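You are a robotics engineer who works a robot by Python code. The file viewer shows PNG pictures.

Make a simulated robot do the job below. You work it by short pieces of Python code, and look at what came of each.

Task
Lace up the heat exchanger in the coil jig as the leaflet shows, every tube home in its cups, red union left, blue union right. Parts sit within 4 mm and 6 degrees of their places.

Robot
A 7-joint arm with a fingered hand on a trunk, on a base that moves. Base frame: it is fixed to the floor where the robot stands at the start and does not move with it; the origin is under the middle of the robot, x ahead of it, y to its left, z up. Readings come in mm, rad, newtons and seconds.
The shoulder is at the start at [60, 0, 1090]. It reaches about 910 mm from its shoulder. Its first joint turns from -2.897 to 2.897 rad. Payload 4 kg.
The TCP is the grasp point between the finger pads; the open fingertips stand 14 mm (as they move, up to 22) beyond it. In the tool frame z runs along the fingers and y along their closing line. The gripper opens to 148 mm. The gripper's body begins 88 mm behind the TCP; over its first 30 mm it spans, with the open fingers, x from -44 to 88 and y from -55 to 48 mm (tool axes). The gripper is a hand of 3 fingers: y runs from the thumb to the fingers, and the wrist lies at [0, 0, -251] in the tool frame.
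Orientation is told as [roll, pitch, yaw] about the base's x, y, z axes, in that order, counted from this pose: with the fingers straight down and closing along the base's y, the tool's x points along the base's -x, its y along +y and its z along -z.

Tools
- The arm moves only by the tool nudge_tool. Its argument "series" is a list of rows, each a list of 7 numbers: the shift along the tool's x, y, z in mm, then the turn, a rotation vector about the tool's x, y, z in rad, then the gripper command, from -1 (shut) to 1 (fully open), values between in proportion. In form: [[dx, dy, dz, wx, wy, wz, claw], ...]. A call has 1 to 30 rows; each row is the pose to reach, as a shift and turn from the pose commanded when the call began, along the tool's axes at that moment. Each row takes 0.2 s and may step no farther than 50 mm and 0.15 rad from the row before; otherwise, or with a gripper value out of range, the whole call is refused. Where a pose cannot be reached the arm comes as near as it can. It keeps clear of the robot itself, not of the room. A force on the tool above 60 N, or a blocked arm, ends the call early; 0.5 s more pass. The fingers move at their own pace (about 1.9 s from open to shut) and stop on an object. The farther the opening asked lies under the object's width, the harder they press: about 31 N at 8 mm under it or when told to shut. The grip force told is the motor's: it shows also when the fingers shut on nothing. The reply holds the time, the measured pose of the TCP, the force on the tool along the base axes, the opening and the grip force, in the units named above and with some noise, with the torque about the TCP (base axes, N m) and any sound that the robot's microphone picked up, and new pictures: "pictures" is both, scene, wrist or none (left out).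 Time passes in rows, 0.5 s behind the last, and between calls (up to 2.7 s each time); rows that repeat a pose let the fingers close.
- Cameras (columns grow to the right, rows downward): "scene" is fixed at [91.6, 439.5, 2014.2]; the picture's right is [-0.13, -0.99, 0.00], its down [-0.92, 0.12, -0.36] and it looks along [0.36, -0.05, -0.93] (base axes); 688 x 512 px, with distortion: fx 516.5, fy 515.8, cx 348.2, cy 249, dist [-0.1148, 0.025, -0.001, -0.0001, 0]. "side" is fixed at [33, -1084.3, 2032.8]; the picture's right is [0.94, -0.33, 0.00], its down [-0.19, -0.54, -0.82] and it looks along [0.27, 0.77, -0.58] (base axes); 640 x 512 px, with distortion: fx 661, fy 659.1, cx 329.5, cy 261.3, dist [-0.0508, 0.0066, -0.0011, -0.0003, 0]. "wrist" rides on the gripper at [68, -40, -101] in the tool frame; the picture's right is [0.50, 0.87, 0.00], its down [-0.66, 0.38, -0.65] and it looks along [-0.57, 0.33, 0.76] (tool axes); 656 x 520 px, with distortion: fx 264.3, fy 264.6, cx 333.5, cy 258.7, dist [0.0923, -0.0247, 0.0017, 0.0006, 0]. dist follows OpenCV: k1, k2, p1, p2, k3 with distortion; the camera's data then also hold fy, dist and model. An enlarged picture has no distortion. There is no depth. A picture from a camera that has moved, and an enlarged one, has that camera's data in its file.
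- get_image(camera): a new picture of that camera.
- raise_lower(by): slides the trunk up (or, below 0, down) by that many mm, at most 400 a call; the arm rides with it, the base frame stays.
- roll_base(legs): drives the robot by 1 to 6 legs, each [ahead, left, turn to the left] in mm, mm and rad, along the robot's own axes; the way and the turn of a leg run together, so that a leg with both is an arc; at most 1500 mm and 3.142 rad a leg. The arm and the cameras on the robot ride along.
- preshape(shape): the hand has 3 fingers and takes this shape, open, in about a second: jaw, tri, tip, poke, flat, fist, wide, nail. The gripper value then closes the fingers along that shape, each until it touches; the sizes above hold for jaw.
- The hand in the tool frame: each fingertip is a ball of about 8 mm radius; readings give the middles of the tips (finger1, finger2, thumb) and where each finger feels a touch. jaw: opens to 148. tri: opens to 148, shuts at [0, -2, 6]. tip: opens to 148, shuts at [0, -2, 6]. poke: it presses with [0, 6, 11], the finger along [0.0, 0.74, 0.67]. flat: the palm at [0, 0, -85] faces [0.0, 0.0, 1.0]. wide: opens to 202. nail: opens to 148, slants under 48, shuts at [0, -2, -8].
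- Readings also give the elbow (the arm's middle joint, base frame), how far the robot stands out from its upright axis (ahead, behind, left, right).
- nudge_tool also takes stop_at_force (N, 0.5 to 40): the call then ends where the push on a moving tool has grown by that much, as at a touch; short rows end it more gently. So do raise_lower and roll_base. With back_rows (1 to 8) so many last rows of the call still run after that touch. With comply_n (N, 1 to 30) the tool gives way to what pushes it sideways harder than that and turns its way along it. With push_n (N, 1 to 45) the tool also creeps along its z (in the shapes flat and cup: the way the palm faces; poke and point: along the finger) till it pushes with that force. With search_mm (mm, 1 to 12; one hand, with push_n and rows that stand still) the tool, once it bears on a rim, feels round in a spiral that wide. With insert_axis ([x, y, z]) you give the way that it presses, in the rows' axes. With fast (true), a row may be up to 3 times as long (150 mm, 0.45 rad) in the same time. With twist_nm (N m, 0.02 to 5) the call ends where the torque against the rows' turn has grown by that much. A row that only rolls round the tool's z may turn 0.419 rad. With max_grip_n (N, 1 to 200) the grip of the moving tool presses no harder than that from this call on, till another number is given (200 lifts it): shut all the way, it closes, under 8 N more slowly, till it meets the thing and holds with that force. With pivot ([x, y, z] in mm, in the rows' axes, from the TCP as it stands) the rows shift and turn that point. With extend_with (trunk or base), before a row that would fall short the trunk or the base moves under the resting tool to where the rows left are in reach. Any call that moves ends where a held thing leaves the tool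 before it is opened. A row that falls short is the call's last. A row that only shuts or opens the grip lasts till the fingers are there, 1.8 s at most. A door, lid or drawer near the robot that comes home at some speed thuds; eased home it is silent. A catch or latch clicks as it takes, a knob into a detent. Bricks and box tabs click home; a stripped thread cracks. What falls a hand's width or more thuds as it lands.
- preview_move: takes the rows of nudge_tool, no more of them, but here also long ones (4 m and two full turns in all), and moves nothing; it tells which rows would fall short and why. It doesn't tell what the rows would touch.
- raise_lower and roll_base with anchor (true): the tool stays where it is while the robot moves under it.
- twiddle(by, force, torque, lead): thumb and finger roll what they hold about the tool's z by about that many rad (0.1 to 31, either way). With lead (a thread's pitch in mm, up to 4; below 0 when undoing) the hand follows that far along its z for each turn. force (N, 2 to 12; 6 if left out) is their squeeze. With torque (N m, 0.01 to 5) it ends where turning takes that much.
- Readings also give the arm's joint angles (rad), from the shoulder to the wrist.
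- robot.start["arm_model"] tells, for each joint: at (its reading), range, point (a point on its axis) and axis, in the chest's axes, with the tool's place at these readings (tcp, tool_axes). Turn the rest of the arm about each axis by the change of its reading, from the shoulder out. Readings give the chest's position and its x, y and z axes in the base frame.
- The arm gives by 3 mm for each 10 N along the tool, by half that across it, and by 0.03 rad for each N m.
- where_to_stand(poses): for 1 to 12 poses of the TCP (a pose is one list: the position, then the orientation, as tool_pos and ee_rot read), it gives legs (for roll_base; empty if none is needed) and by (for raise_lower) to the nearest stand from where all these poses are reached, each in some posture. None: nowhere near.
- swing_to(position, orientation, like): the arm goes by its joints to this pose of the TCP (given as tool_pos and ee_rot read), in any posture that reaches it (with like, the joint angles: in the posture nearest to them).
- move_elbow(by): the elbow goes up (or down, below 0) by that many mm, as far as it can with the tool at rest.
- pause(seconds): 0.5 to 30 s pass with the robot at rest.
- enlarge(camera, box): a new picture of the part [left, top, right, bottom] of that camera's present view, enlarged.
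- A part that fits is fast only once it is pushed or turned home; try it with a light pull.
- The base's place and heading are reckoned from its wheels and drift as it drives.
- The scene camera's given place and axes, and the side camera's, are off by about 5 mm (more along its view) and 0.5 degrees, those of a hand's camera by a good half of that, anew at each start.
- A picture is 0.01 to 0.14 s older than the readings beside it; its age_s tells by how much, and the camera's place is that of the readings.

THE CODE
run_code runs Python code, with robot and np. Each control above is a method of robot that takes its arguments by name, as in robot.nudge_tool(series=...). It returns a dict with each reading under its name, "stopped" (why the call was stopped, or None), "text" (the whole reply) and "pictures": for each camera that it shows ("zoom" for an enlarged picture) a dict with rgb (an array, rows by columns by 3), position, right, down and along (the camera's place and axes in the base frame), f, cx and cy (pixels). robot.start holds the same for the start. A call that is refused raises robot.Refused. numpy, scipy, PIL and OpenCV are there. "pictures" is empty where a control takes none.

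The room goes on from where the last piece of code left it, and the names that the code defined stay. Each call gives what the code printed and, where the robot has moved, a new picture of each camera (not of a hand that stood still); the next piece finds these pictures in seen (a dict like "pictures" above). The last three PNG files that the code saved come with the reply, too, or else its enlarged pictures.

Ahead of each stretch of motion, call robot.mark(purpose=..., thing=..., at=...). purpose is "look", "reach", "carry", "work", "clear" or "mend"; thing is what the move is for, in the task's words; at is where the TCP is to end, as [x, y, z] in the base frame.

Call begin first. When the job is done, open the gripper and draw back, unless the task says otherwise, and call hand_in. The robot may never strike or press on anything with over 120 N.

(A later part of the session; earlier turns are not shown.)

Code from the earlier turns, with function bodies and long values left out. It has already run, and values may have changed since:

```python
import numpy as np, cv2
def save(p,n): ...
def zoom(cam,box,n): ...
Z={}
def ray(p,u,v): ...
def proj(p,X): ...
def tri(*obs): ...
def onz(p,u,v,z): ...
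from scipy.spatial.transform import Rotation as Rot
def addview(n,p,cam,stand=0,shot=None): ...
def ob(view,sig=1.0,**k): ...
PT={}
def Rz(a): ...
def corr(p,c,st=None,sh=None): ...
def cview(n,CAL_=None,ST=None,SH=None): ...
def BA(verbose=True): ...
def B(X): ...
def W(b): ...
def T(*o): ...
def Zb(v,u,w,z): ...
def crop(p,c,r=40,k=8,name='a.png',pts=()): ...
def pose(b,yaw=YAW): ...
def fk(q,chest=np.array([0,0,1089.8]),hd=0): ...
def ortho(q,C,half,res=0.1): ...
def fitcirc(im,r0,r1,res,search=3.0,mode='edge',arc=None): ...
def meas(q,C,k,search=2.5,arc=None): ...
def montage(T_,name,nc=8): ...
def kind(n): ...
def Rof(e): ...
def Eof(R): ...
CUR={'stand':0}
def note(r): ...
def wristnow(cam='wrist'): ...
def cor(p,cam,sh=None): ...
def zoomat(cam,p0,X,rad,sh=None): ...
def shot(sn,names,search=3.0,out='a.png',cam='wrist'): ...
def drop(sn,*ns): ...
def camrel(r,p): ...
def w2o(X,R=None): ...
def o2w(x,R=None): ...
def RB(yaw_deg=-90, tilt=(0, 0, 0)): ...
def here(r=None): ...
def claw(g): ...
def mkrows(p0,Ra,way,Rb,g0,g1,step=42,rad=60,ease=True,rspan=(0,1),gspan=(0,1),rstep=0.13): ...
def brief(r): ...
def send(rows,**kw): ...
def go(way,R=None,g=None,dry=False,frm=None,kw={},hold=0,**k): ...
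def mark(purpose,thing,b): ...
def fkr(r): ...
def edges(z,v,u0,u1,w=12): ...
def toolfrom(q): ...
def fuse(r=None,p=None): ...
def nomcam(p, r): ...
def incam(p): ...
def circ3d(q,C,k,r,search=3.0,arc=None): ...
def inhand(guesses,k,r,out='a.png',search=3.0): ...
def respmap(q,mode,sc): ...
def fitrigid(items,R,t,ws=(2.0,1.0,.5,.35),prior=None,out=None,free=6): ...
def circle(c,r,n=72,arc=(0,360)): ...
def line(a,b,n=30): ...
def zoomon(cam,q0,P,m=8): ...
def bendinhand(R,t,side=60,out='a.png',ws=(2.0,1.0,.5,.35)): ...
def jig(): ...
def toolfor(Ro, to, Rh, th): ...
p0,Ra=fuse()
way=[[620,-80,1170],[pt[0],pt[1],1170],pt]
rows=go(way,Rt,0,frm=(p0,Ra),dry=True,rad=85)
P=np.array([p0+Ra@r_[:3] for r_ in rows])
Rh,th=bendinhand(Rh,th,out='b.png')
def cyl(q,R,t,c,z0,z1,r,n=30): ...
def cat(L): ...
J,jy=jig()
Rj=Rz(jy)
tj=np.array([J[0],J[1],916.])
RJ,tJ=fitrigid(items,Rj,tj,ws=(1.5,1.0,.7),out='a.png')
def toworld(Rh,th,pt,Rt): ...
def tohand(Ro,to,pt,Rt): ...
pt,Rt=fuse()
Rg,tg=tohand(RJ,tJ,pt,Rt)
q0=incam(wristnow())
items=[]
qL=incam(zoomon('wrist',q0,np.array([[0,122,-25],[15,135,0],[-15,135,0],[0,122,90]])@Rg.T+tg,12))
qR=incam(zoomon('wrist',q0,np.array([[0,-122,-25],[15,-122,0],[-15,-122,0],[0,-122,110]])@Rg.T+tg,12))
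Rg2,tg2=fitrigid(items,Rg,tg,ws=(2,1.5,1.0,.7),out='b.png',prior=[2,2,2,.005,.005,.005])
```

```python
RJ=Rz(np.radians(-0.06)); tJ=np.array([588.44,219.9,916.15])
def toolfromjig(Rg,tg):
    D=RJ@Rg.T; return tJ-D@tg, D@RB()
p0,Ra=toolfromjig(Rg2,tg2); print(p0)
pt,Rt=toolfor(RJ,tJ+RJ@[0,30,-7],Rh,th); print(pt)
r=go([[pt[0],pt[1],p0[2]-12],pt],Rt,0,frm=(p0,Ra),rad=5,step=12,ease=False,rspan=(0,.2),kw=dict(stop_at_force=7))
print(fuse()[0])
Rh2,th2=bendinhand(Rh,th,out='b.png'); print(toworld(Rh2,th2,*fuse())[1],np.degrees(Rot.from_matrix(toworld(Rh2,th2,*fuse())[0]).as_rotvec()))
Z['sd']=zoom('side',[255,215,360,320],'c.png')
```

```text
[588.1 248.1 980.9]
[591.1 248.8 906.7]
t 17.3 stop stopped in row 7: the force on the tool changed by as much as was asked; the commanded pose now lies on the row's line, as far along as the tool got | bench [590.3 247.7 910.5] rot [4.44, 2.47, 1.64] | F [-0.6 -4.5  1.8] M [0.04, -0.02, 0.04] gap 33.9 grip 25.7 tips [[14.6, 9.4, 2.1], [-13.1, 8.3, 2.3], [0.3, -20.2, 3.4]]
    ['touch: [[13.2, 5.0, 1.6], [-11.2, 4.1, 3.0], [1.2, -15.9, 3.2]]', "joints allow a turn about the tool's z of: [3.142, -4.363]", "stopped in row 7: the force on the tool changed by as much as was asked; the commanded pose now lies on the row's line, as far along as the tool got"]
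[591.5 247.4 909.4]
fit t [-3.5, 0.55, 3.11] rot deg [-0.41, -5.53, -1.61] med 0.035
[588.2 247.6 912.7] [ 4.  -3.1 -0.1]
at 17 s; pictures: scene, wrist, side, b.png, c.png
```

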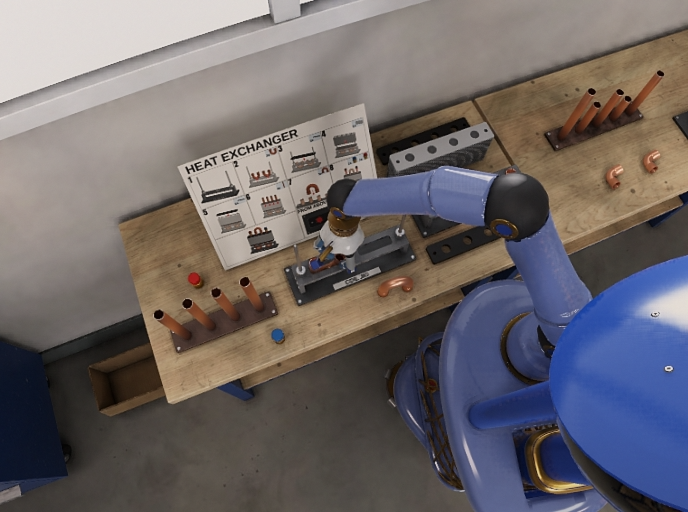

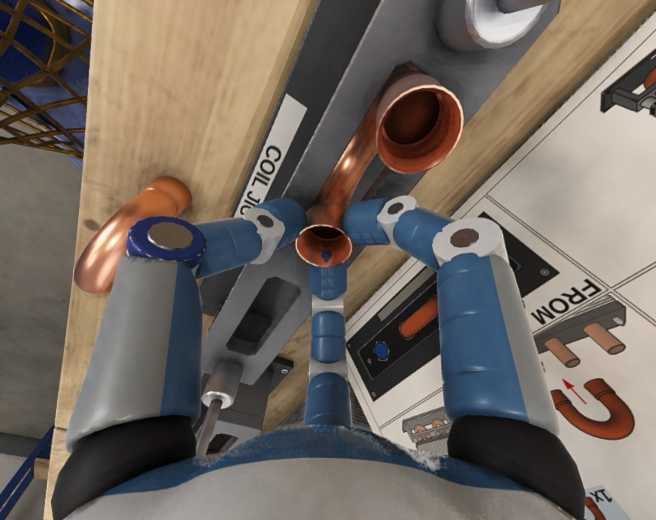

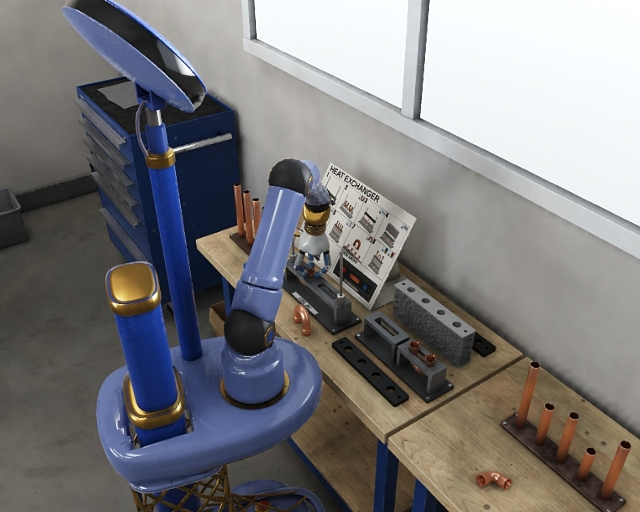

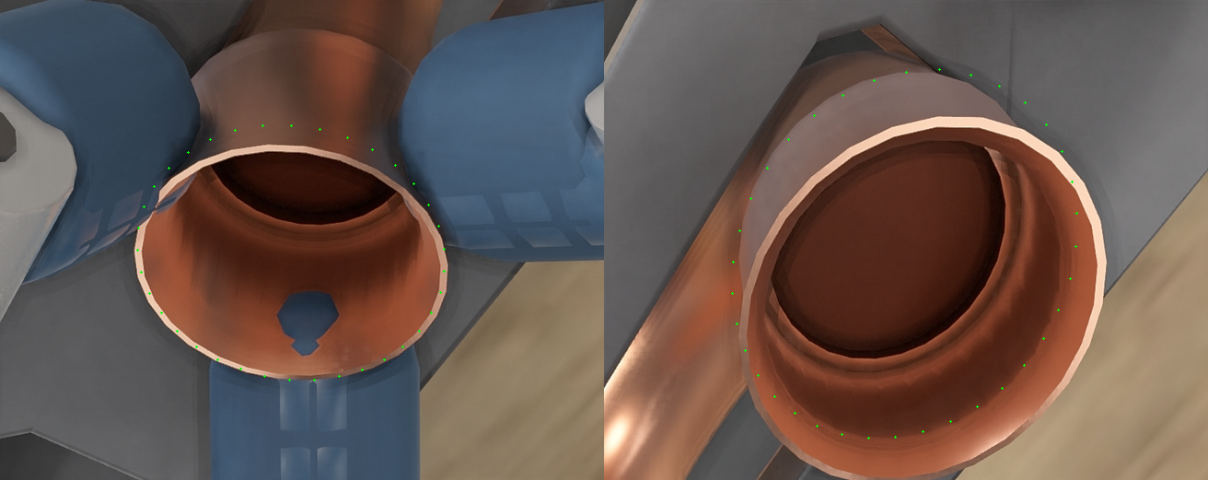

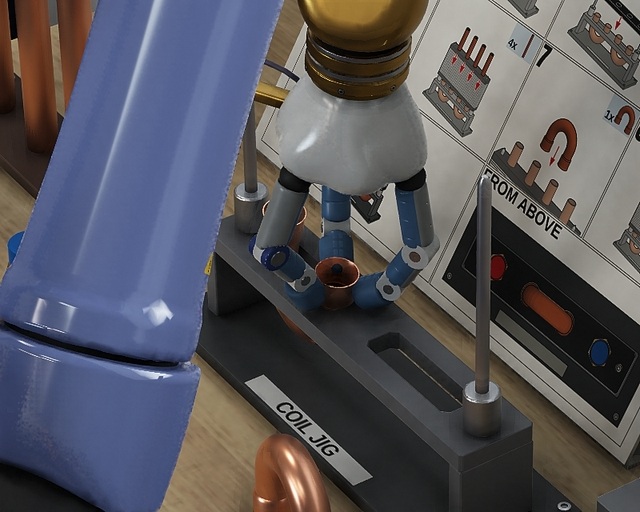

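```python
Rh2,th2=bendinhand(Rot.from_rotvec(np.radians([4,-2.5,-1.6])).as_matrix(),np.array([-3,0,2.5]),out='b.png',ws=(3,3,2,1,.5,.35))
Ro,to=toworld(Rh2,th2,*fuse()); print(to,to+Ro@[0,60,0],np.degrees(Rot.from_matrix(Ro).as_rotvec()))
zoom('scene',[285,215,375,285],'a.png');zoom('wrist',[300,20,520,200],'c.png')
```

```text
fit t [-2.69, -0.95, 2.42] rot deg [4.81, -1.6, -2.57] med 0.031
[589.  246.2 911.9] [590.1 305.5 921.4] [ 9.2  1.  -1. ]
at 17 s; pictures: b.png, a.png, c.png
```

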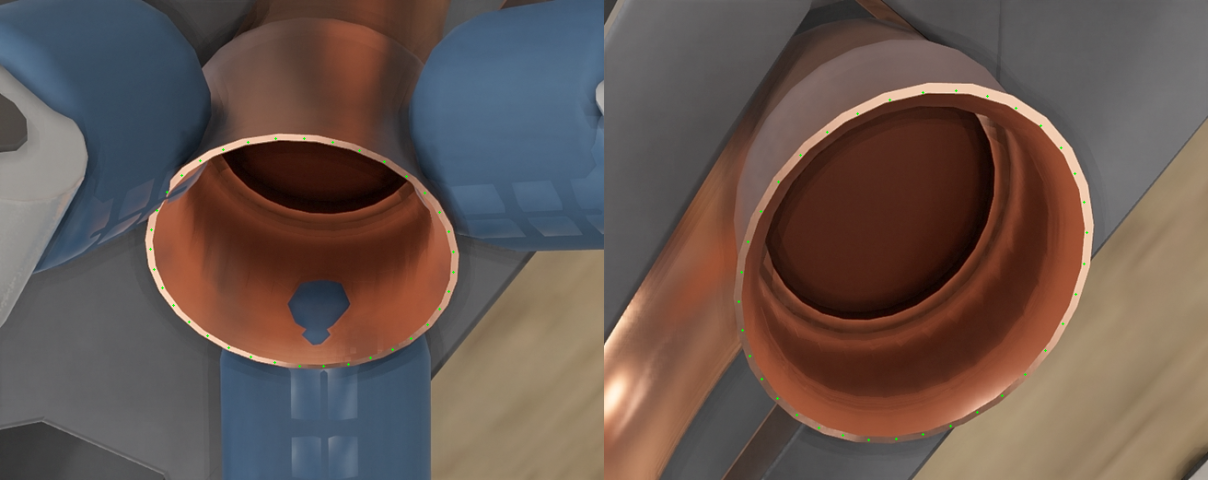

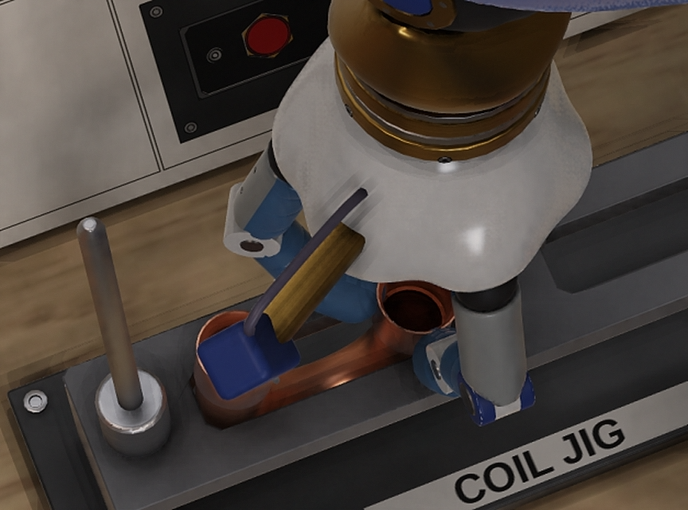

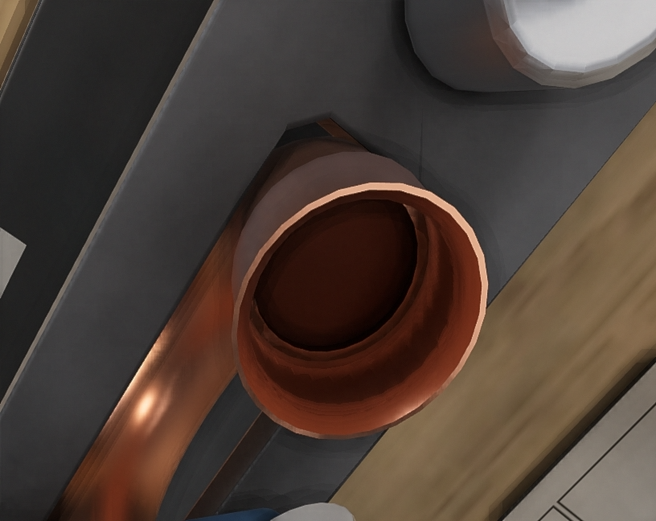

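```python
mark('clear','U bend',[590,248,945])
r=send([[0,0,-1,0,0,0,claw(46)],[0,0,-2,0,0,0,claw(46)],[0,0,-3,0,0,0,claw(46)],[0,0,-5,0,0,0,claw(46)],[-1,0,-18,0,0,0,claw(46)],[-2,-1,-35,0,0,0,claw(46)]]); CUR['g']=46
pt,Rt=fuse()
Rg,tg=tohand(RJ,tJ+RJ@[0,30,-6.5],pt,Rt)
Rh2,th2=bendinhand(Rg,tg,out='b.png',ws=(3,3,2,1,.5,.35))
Ro,to=toworld(Rh2,th2,pt,Rt); print(to,to+Ro@[0,60,0],np.degrees(Rot.from_matrix(Ro).as_rotvec()))
Z['sd']=zoom('side',[255,215,360,320],'c.png')
```

```text
t 20.6 stop None | bench [590.7 243.9 943.3] rot [4.38, 2.41, 1.58] | F [-0.1 -0.7 -0.1] M [-0.05, 0.02, 0.0] gap 47.1 grip 0.1 tips [[26.4, 15.5, 5.4], [-27.3, 16.6, 5.9], [0.1, -31.4, 6.0]]
    ["joints allow a turn about the tool's z of: [3.142, -4.363]"]
fit t [-6.13, 9.34, -21.34] rot deg [-23.82, 9.16, -6.97] med 0.02
[584.8 255.3 923.1] [587.4 311.7 902.6] [-19.6  11.4  -4.5]
at 21 s; pictures: scene, wrist, side, b.png, c.png
```

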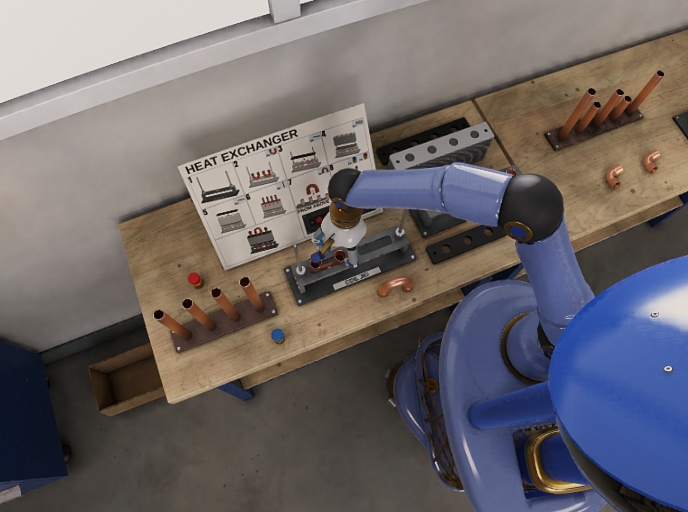

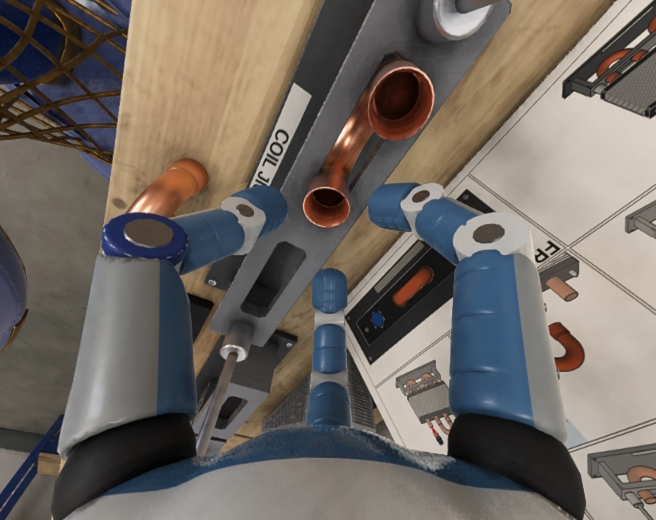

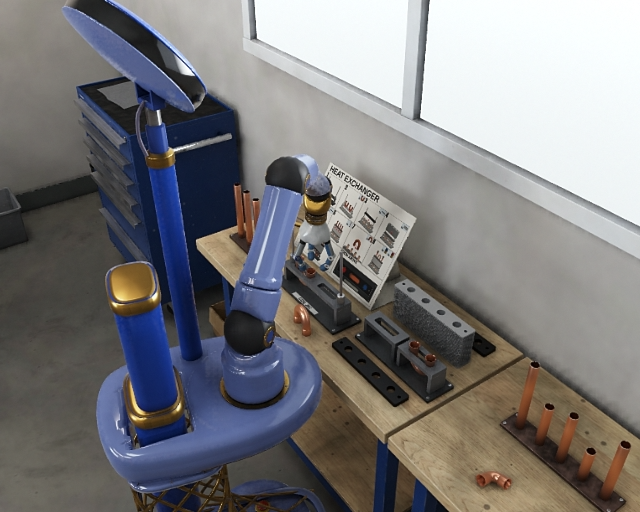

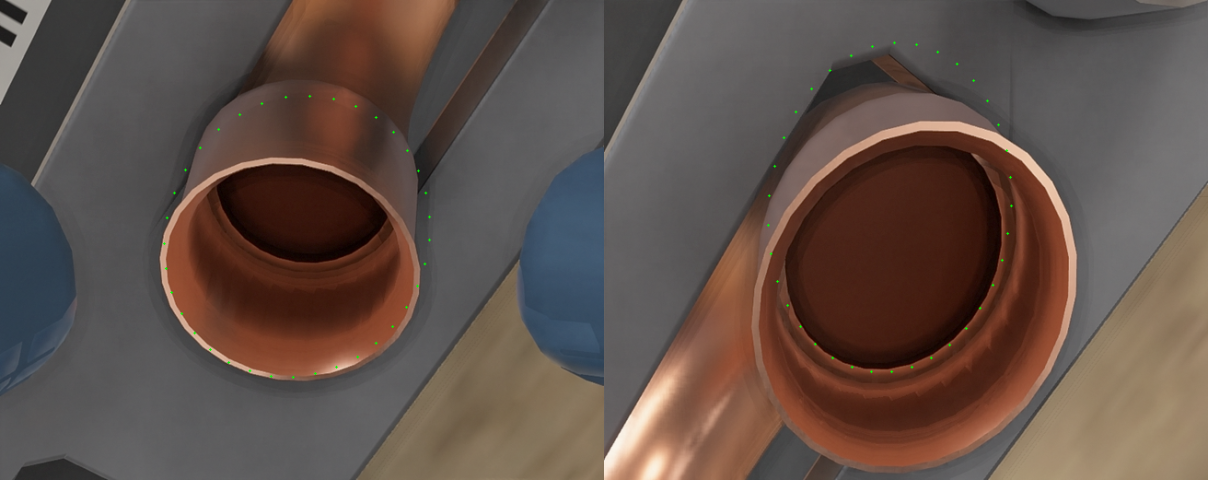

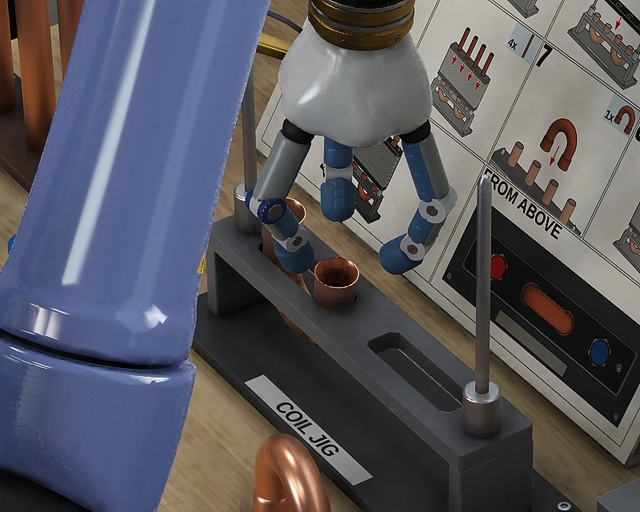

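```python
Rg,tg=tohand(Rot.from_rotvec(np.radians([9.2,1,-1])).as_matrix(),np.array([589,246.2,911.9]),pt,Rt)
Rh2,th2=bendinhand(Rg,tg,out='b.png',ws=(2,2,1,.5,.35))
Ro,to=toworld(Rh2,th2,pt,Rt); print(pt,to,to+Ro@[0,60,0],np.degrees(Rot.from_matrix(Ro).as_rotvec()))
zoom('scene',[285,215,375,285],'a.png');zoom('wrist',[280,30,500,250],'c.png')
```

```text
fit t [-2.46, -0.14, -32.41] rot deg [4.99, -1.93, -2.48] med 0.041
[592.1 244.5 943.3] [588.3 246.8 911.1] [589.4 306.  921. ] [ 9.5  0.6 -1. ]
at 21 s; pictures: b.png, a.png, c.png
```

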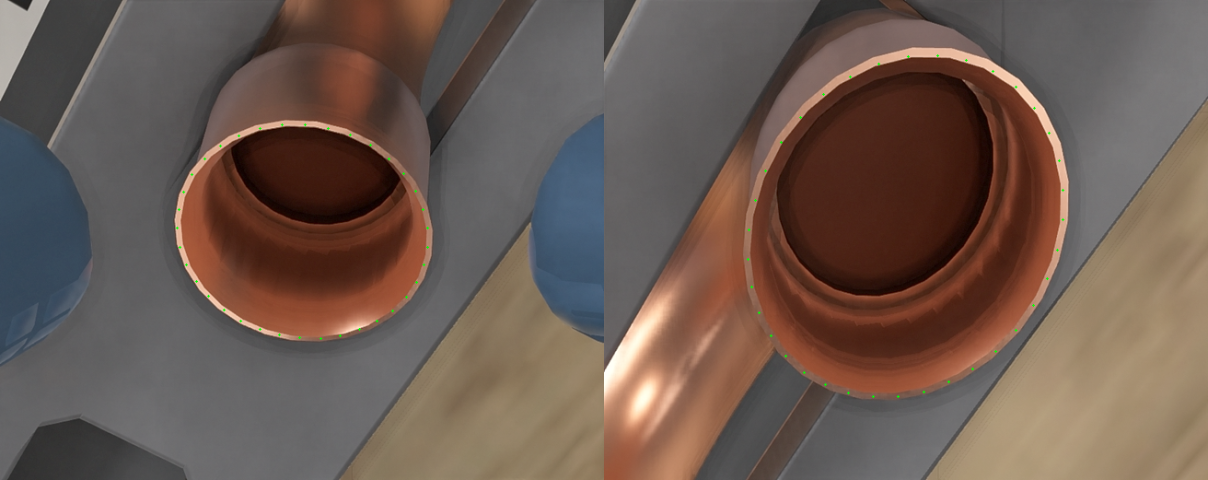

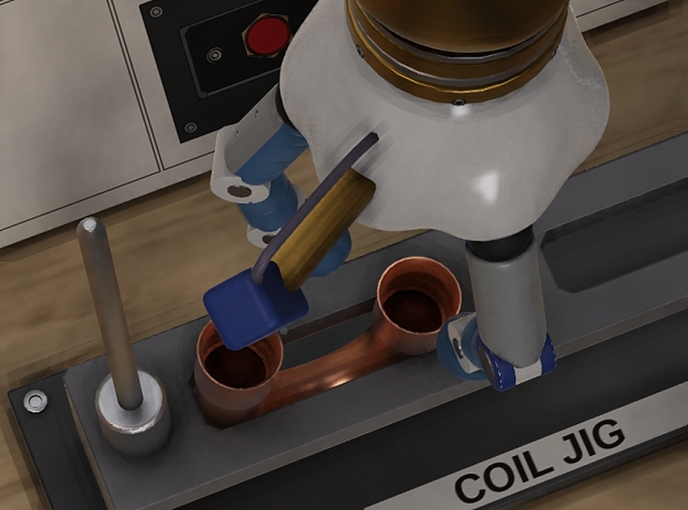

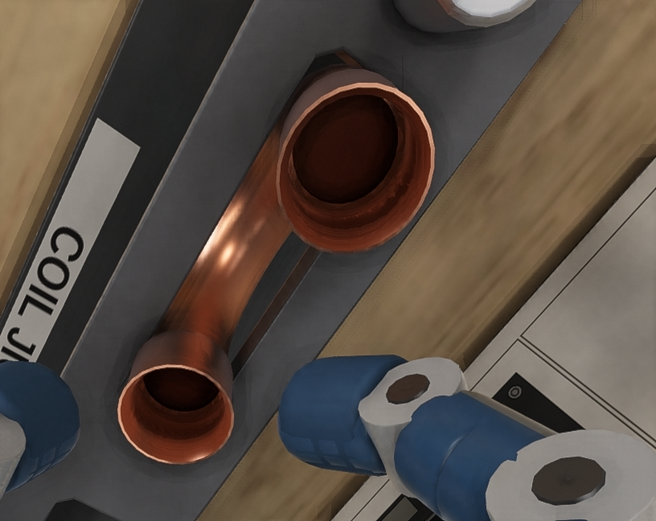

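```python
mark('mend','U bend',[573.2,270.3,923])
r=go([[573.7,267.0,945],[573.7,267.0,938]],RB(),frm=fuse(),rad=5,step=14)
p0,Ra=fuse(); print(p0)
r=go([[573.7,267.1,934.3],[573.1,270.3,923]],RB(),frm=(p0,Ra),rad=2,step=4,ease=False,kw=dict(stop_at_force=12))
pt,Rt=fuse(); print(pt)
Rg,tg=tohand(RJ,tJ+RJ@[0,30,-6.5],pt,Rt)
zoom('scene',[285,215,375,285],'a.png');zoom('wrist',[260,60,520,300],'c.png')
Z['sd']=zoom('side',[255,215,360,320],'b.png')
```

```text
t 21.7 stop None | bench [573.5 266.3 938. ] rot [-0.06, 0.29, -0.23] | F [-0.6  0.2  0.4] M [-0.01, -0.01, 0.0] gap 47.1 grip 0.0 tips [[26.4, 15.5, 5.4], [-27.3, 16.6, 5.9], [0.1, -31.4, 6.0]]
    ["joints allow a turn about the tool's z of: [2.967, -4.538]"]
[574.  266.3 937.3]
t 23.0 stop None | bench [573.1 270.5 925. ] rot [-0.06, -0.4, 0.34] | F [ 0.2 -0.3  3. ] M [0.09, -0.01, -0.03] gap 47.1 grip 0.0 tips [[25.1, 14.5, 4.8], [-27.3, 16.6, 5.9], [0.1, -31.4, 6.0]]
    ['touch: [[27.4, 11.2, 12.7], -, -]', "joints allow a turn about the tool's z of: [2.967, -4.538]"]
[573.6 271.  924.1]
at 23 s; pictures: scene, wrist, side, a.png, c.png, b.png
```

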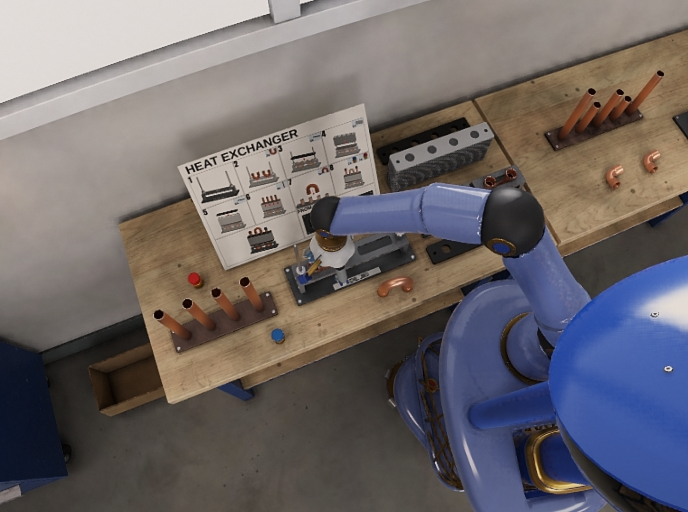

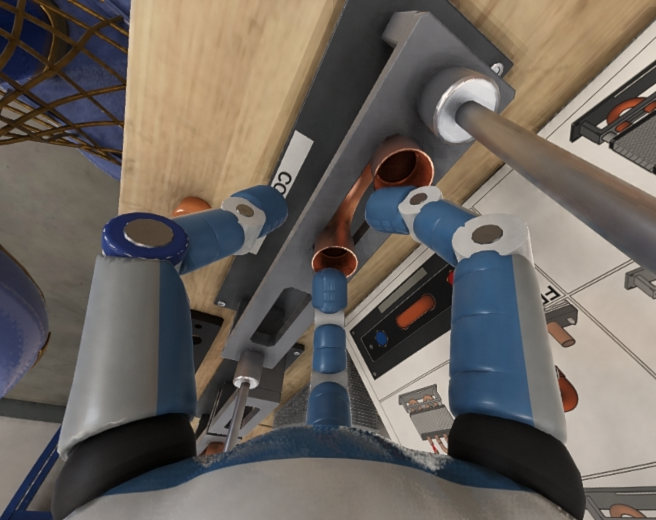

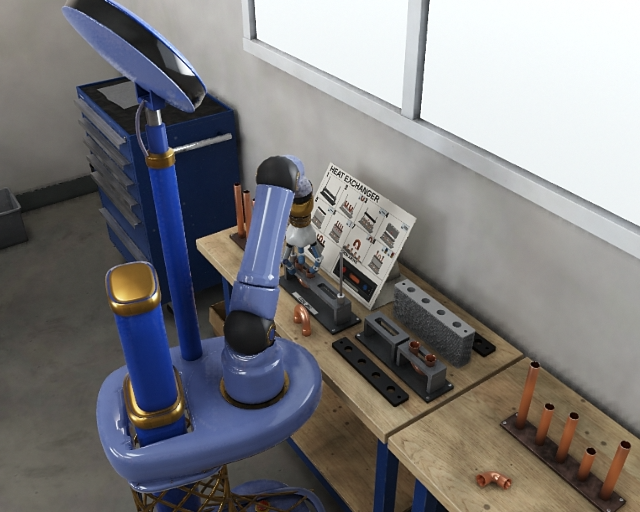

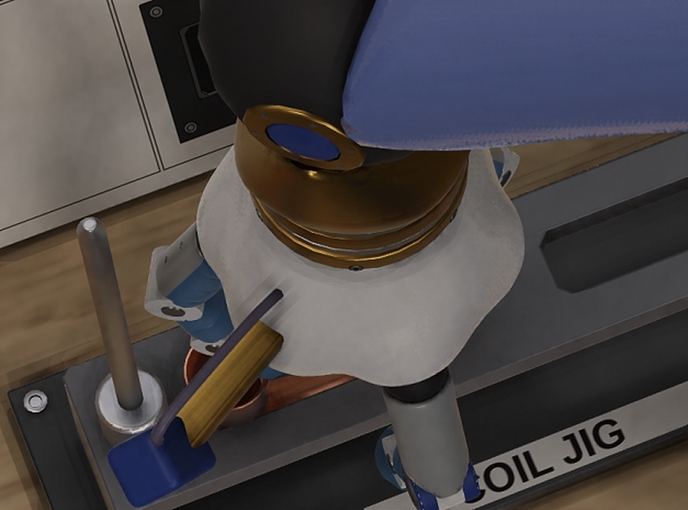

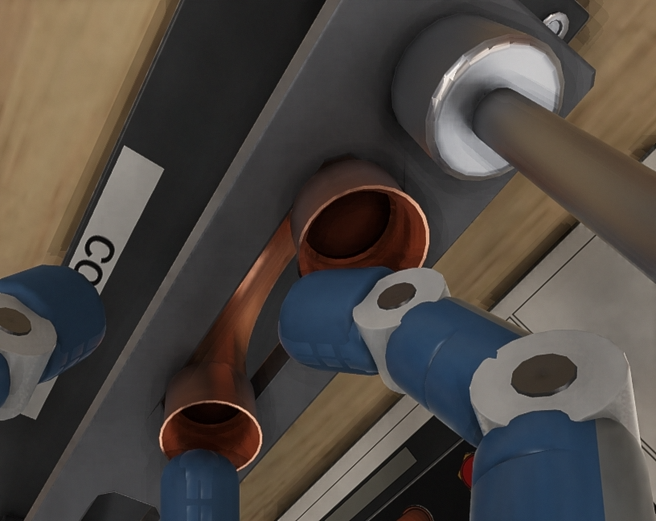

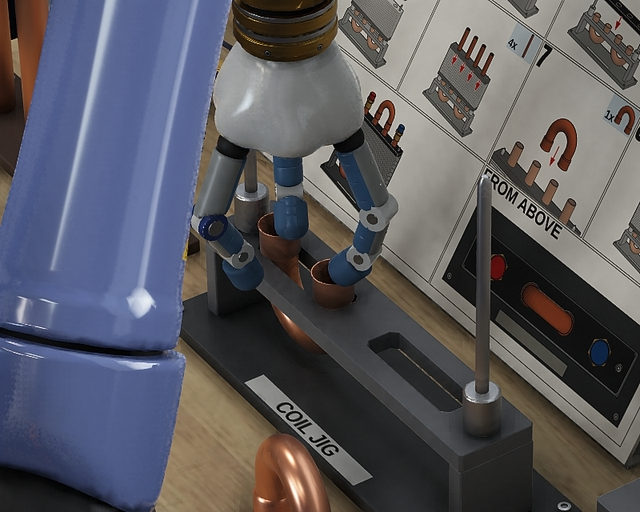

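```python
Rh2,th2=bendinhand(Rot.from_rotvec([.03,0,0]).as_matrix()@Rg,tg+[0,-.5,.7],out='b.png',ws=(2,1.5,1,.5,.35))
Ro,to=toworld(Rh2,th2,pt,Rt); print(pt,to,to+Ro@[0,60,0],np.degrees(Rot.from_matrix(Ro).as_rotvec()))
def jiginhand(zL=85,zR=105,out='a.png',z0=12,collar=True,sides=(1,-1),ws=(2,1.5,1.0,.7),ptRt=None):
    pt,Rt=ptRt or fuse(); Rg,tg=tohand(RJ,tJ,pt,Rt); q0=incam(wristnow()); items=[]
    for sd,zz in ((1,zL),(-1,zR)):
        if sd not in sides: continue
        M,Tn=cat(cyl(q0,Rg,tg,[0,122*sd],z0,zz,4.0)+((cyl(q0,Rg,tg,[0,122*sd],-20,-3,11,12)+[circle([0,122*sd,0],10.5,36)]) if collar else []))
        items.append((incam(zoomon('wrist',q0,M@Rg.T+tg,12)),M,Tn,'edge'))
    Rg2,tg2=fitrigid(items,Rg,tg,ws=ws,out=out,prior=[1.5,1.5,1.5,.003,.003,.003]); print('tool by jig',toolfromjig(Rg2,tg2)[0],'fused',pt)
    return Rg2,tg2
Rg2,tg2=jiginhand(70,95)
Ro,to=toworld(Rh2,th2,*toolfromjig(Rg2,tg2)); print(to-tJ,to+Ro@[0,60,0]-tJ,np.degrees(Rot.from_matrix(Ro).as_rotvec()))
```

```text
fit t [14.8, -20.47, -14.22] rot deg [0.22, 0.66, -0.75] med 0.02
[573.6 271.  924.1] [588.6 250.6 909.9] [589.1 310.6 910.2] [ 0.2  0.4 -0.4]
fit t [14.8, -51.16, -8.05] rot deg [-0.02, 0.44, -0.33] med 0.06
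tool by jig [573.3 271.  924.1] fused [573.6 271.  924.1]
[-0.1 30.7 -6.2] [ 0.4 90.7 -5.9] [ 0.2  0.2 -0.5]
at 23 s; pictures: b.png, a.png
```

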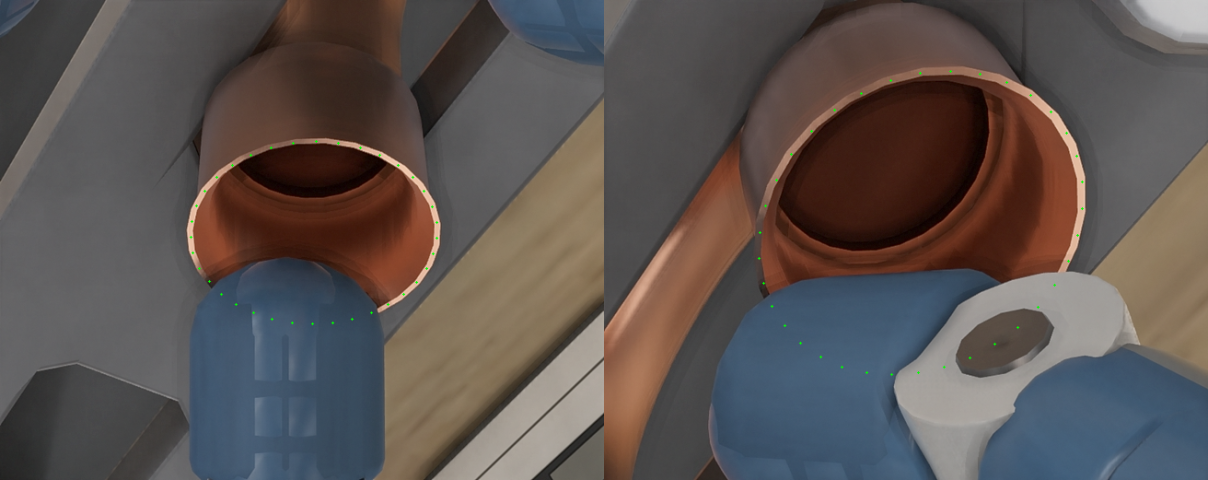

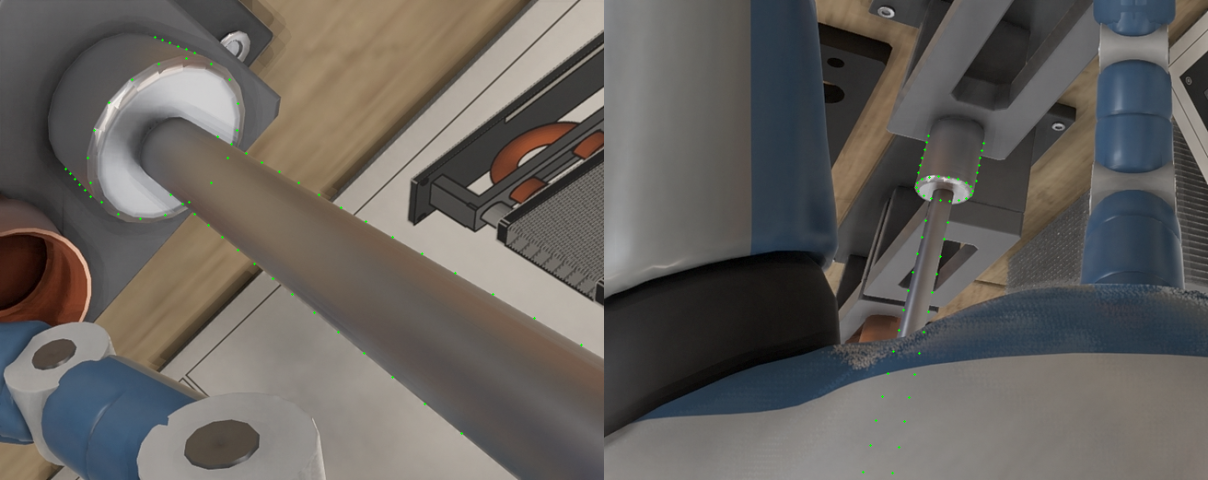

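```python
c3=B(PT['c3']); print(c3,B(PT['c4']))
mark('reach','U bend',c3+[0,0,-2])
r=go([[578,255,1115],[c3[0],c3[1],1115],c3+[0,0,28]],RB(),43,frm=fuse(),rad=[70,110])
pt,Rt=fuse(); print(pt)
Rg,tg=tohand(np.eye(3),c3,pt,Rt)
Rh,th=bendinhand(Rg,tg,side=-60,out='b.png'); print(toworld(Rh,th,pt,Rt)[1])
shot('w6s',['c3','c4','kFR','kBR','f4','fsR','p1sR'],search=3)
```

```text
[ 628.2 -165.3  909.7] [ 628.2 -225.3  909.6]
t 27.6 stop None | bench [ 624.5 -166.2  938. ] rot [-0.23, 0.23, -0.0] | F [-0.4 -0.5  0.2] M [-0.01, -0.02, -0.03] gap 42.2 grip 0.1 tips [[26.1, 15.5, 5.7], [-26.5, 15.7, 5.6], [-0.6, -29.8, 5.5]]
    ["joints allow a turn about the tool's z of: [4.189, -3.665]"]
[ 625.6 -165.8  937.1]
fit t [1.84, 0.44, -27.39] rot deg [0.25, -0.45, -0.11] med 0.031
[ 627.4 -165.4  909.7]
c3:[-1.7  0.9] c4:[-1.7  1.5] kFR:[-3.3  0.8] kBR:[-1.4  2. ] f4:[-2.8 -2.1] fsR:[-2.9  1.5] p1sR:[-0.9  1.2]
at 28 s; pictures: scene, wrist, side, b.png, a.png
```

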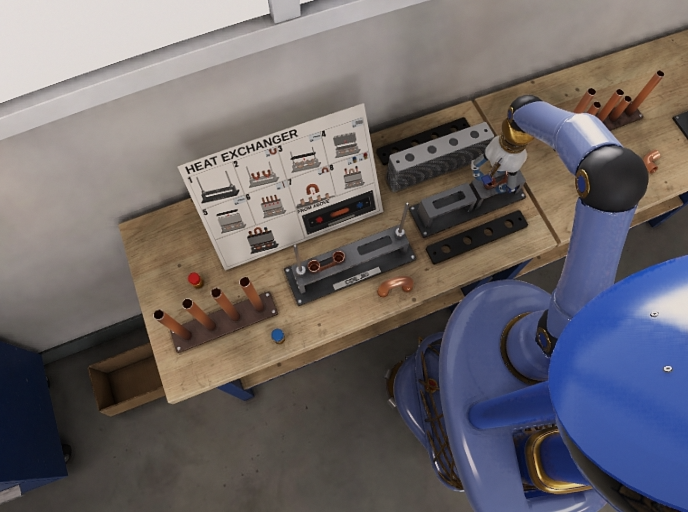

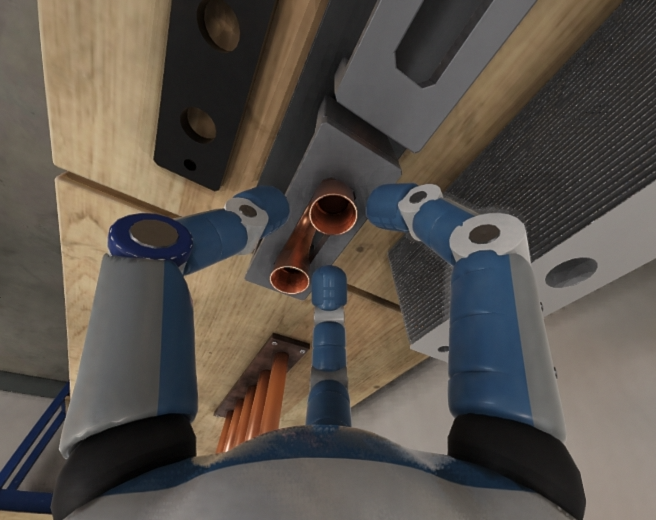

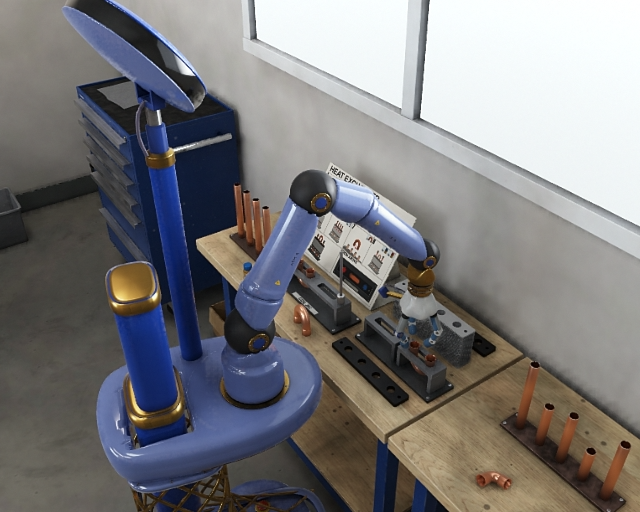

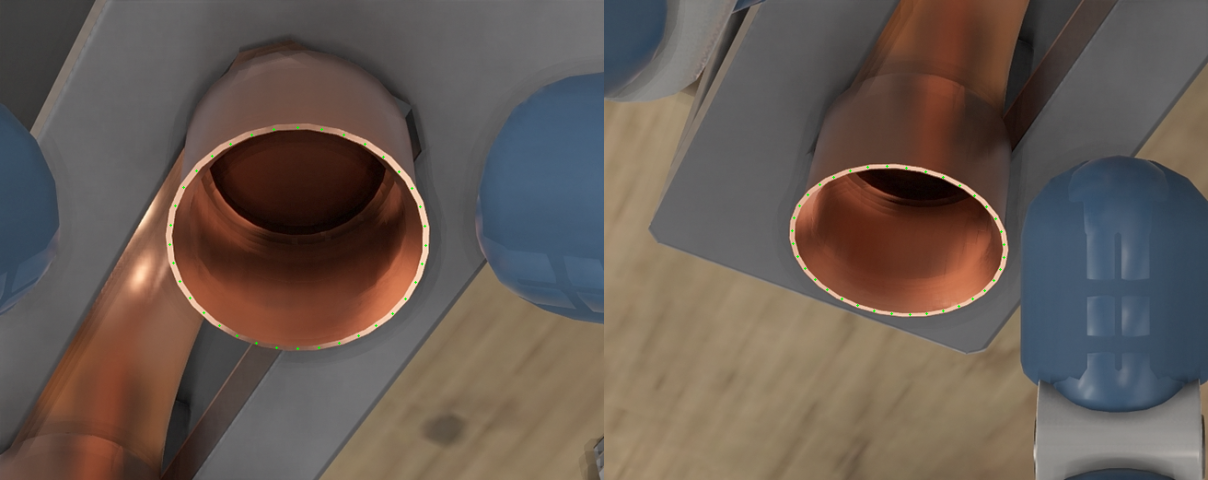

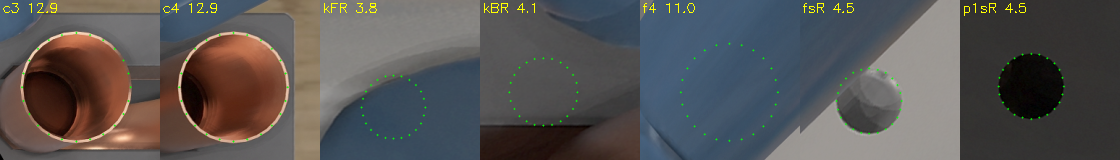

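```python
drop('w6s','kFR','kBR','f4','fsR')
Z0=np.zeros(3)
def rel(way,D=np.eye(3),g=None,g0=None,**k):   # rows in hand-aligned bench axes, from the present command
    return mkrows(Z0,RB(),way,D@RB(),CUR['g'] if g0 is None else g0,CUR['g'] if g is None else g,**k)
def row(d,g,rv=(0,0,0)): return [float(v) for v in list(RB().T@np.array(d,float))+list(RB().T@np.array(rv,float))]+[claw(g)]
d=th-[-2,0.8,0]
rows=[row([d[0]*.6,d[1],-6],43),row([d[0],d[1],-16],43),row([d[0],d[1],-24],43),row([d[0],d[1],d[2]-.3],43),row([d[0],d[1],d[2]-.3],0),row([d[0],d[1],d[2]-2.8],0),row([d[0],d[1],d[2]-2.8],0)]
r=send(rows,max_grip_n=28); CUR['g']=0
Rh,th=bendinhand(Rh,np.array([-2,.8,2.8]),side=-60,out='b.png')
```

```text
t 30.3 stop None | bench [ 631.2 -166.3  909.2] rot [-0.17, 0.23, -0.0] | F [-0.3 -0.4  0.7] M [0.05, 0.04, 0.08] gap 22.6 grip 27.3 tips [[15.2, 9.7, 5.9], [-12.4, 7.5, 5.2], [0.1, -19.6, 5.6]]
    ['touch: [[11.4, 5.9, 5.8], [-7.9, 4.5, 5.7], [1.4, -15.4, 5.5]]', "joints allow a turn about the tool's z of: [4.189, -3.665]"]
fit t [-2.58, 1.32, 1.5] rot deg [0.38, -0.22, -1.06] med 0.036
at 30 s; pictures: scene, wrist, side, b.png
```

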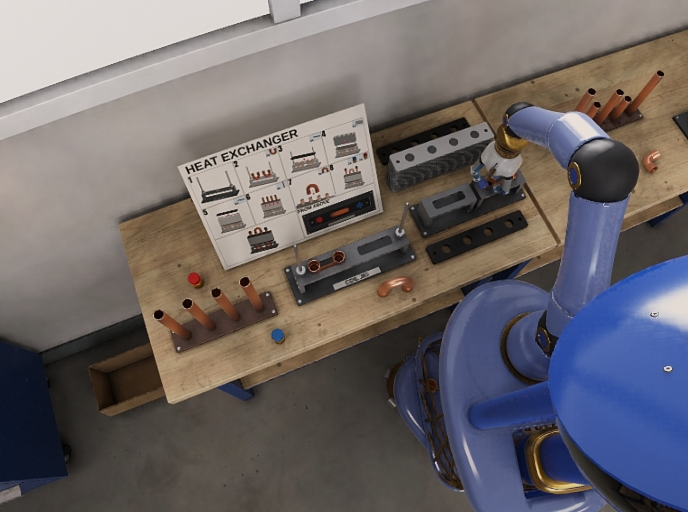

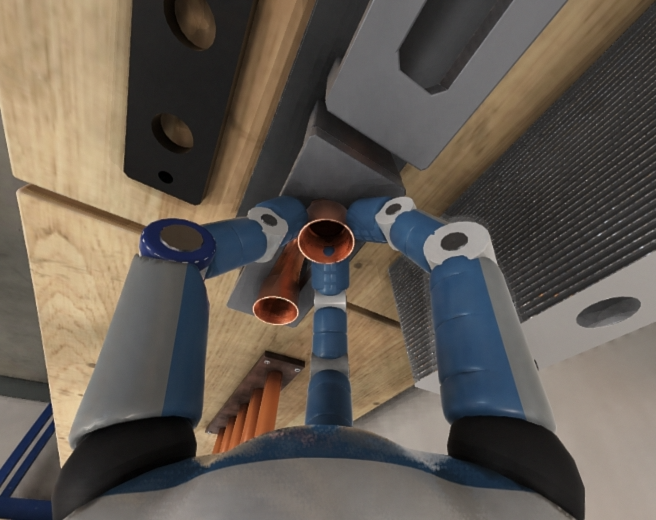

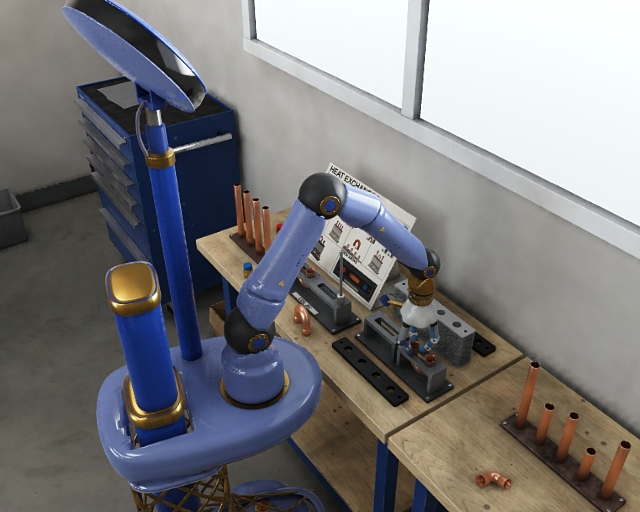

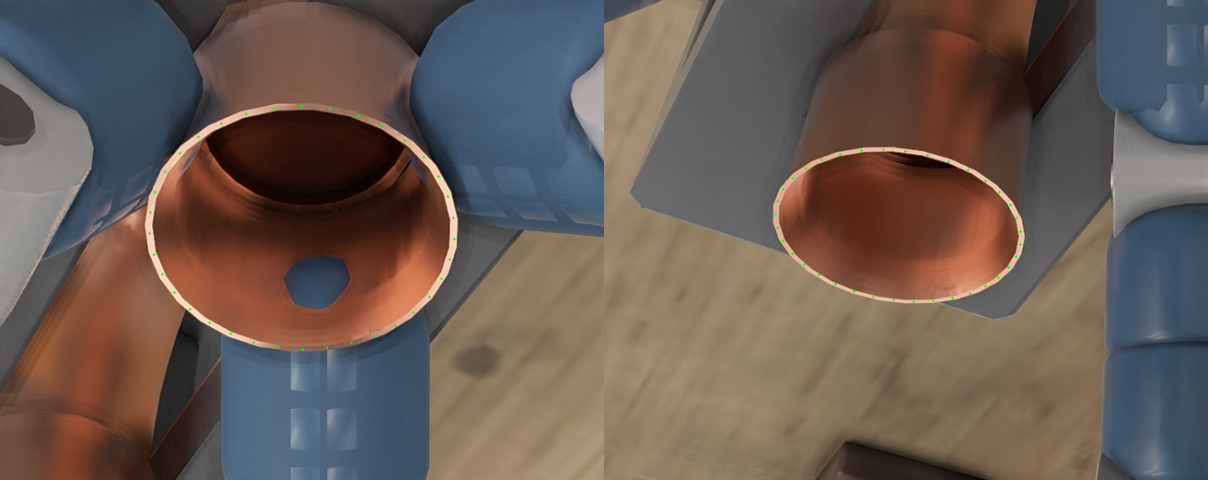

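```python
p0,Ra=fuse()
pt,Rt=toolfor(RJ,tJ+RJ@[0,-30,72],np.eye(3),th); print(p0,pt)
mark('carry','U bend',pt-[0,0,79])
r=go([p0+[-1.5,0,70],[620,-150,1170],[pt[0],pt[1]+1,1170],pt],Rt,0,frm=(p0,Ra),rad=[15,85,70])
Rh,th=bendinhand(Rot.from_rotvec(np.radians([2,-1,-1])).as_matrix(),th,side=-60,out='b.png',ws=(3,2,2,1,.5,.35))
Rg2,tg2=jiginhand(70,95)
Z['sd']=zoom('side',[265,215,370,320],'c.png')
```

```text
[ 630.9 -165.8  908.9] [591.  188.6 986.6]
t 34.7 stop None | bench [591.6 189.6 987.4] rot [-0.17, 0.11, -0.11] | F [ 0.2 -0.4 -0.5] M [0.03, -0.03, 0.02] gap 22.6 grip 28.0 tips [[15.4, 8.9, 4.3], [-11.8, 7.8, 5.6], [0.8, -20.5, 5.6]]
    ['touch: [[11.9, 6.2, 4.7], [-10.4, 4.0, 4.3], [1.4, -15.7, 4.9]]', "joints allow a turn about the tool's z of: [3.316, -4.538]"]
fit t [-3.18, 2.06, 1.49] rot deg [-0.23, -0.69, -2.48] med 0.045
fit t [-3.69, 31.53, -70.06] rot deg [0.08, 0.47, 0.01] med 0.0
tool by jig [591.5 188.5 986.3] fused [591.1 189.6 987.4]
at 35 s; pictures: scene, wrist, side, b.png, a.png, c.png
```

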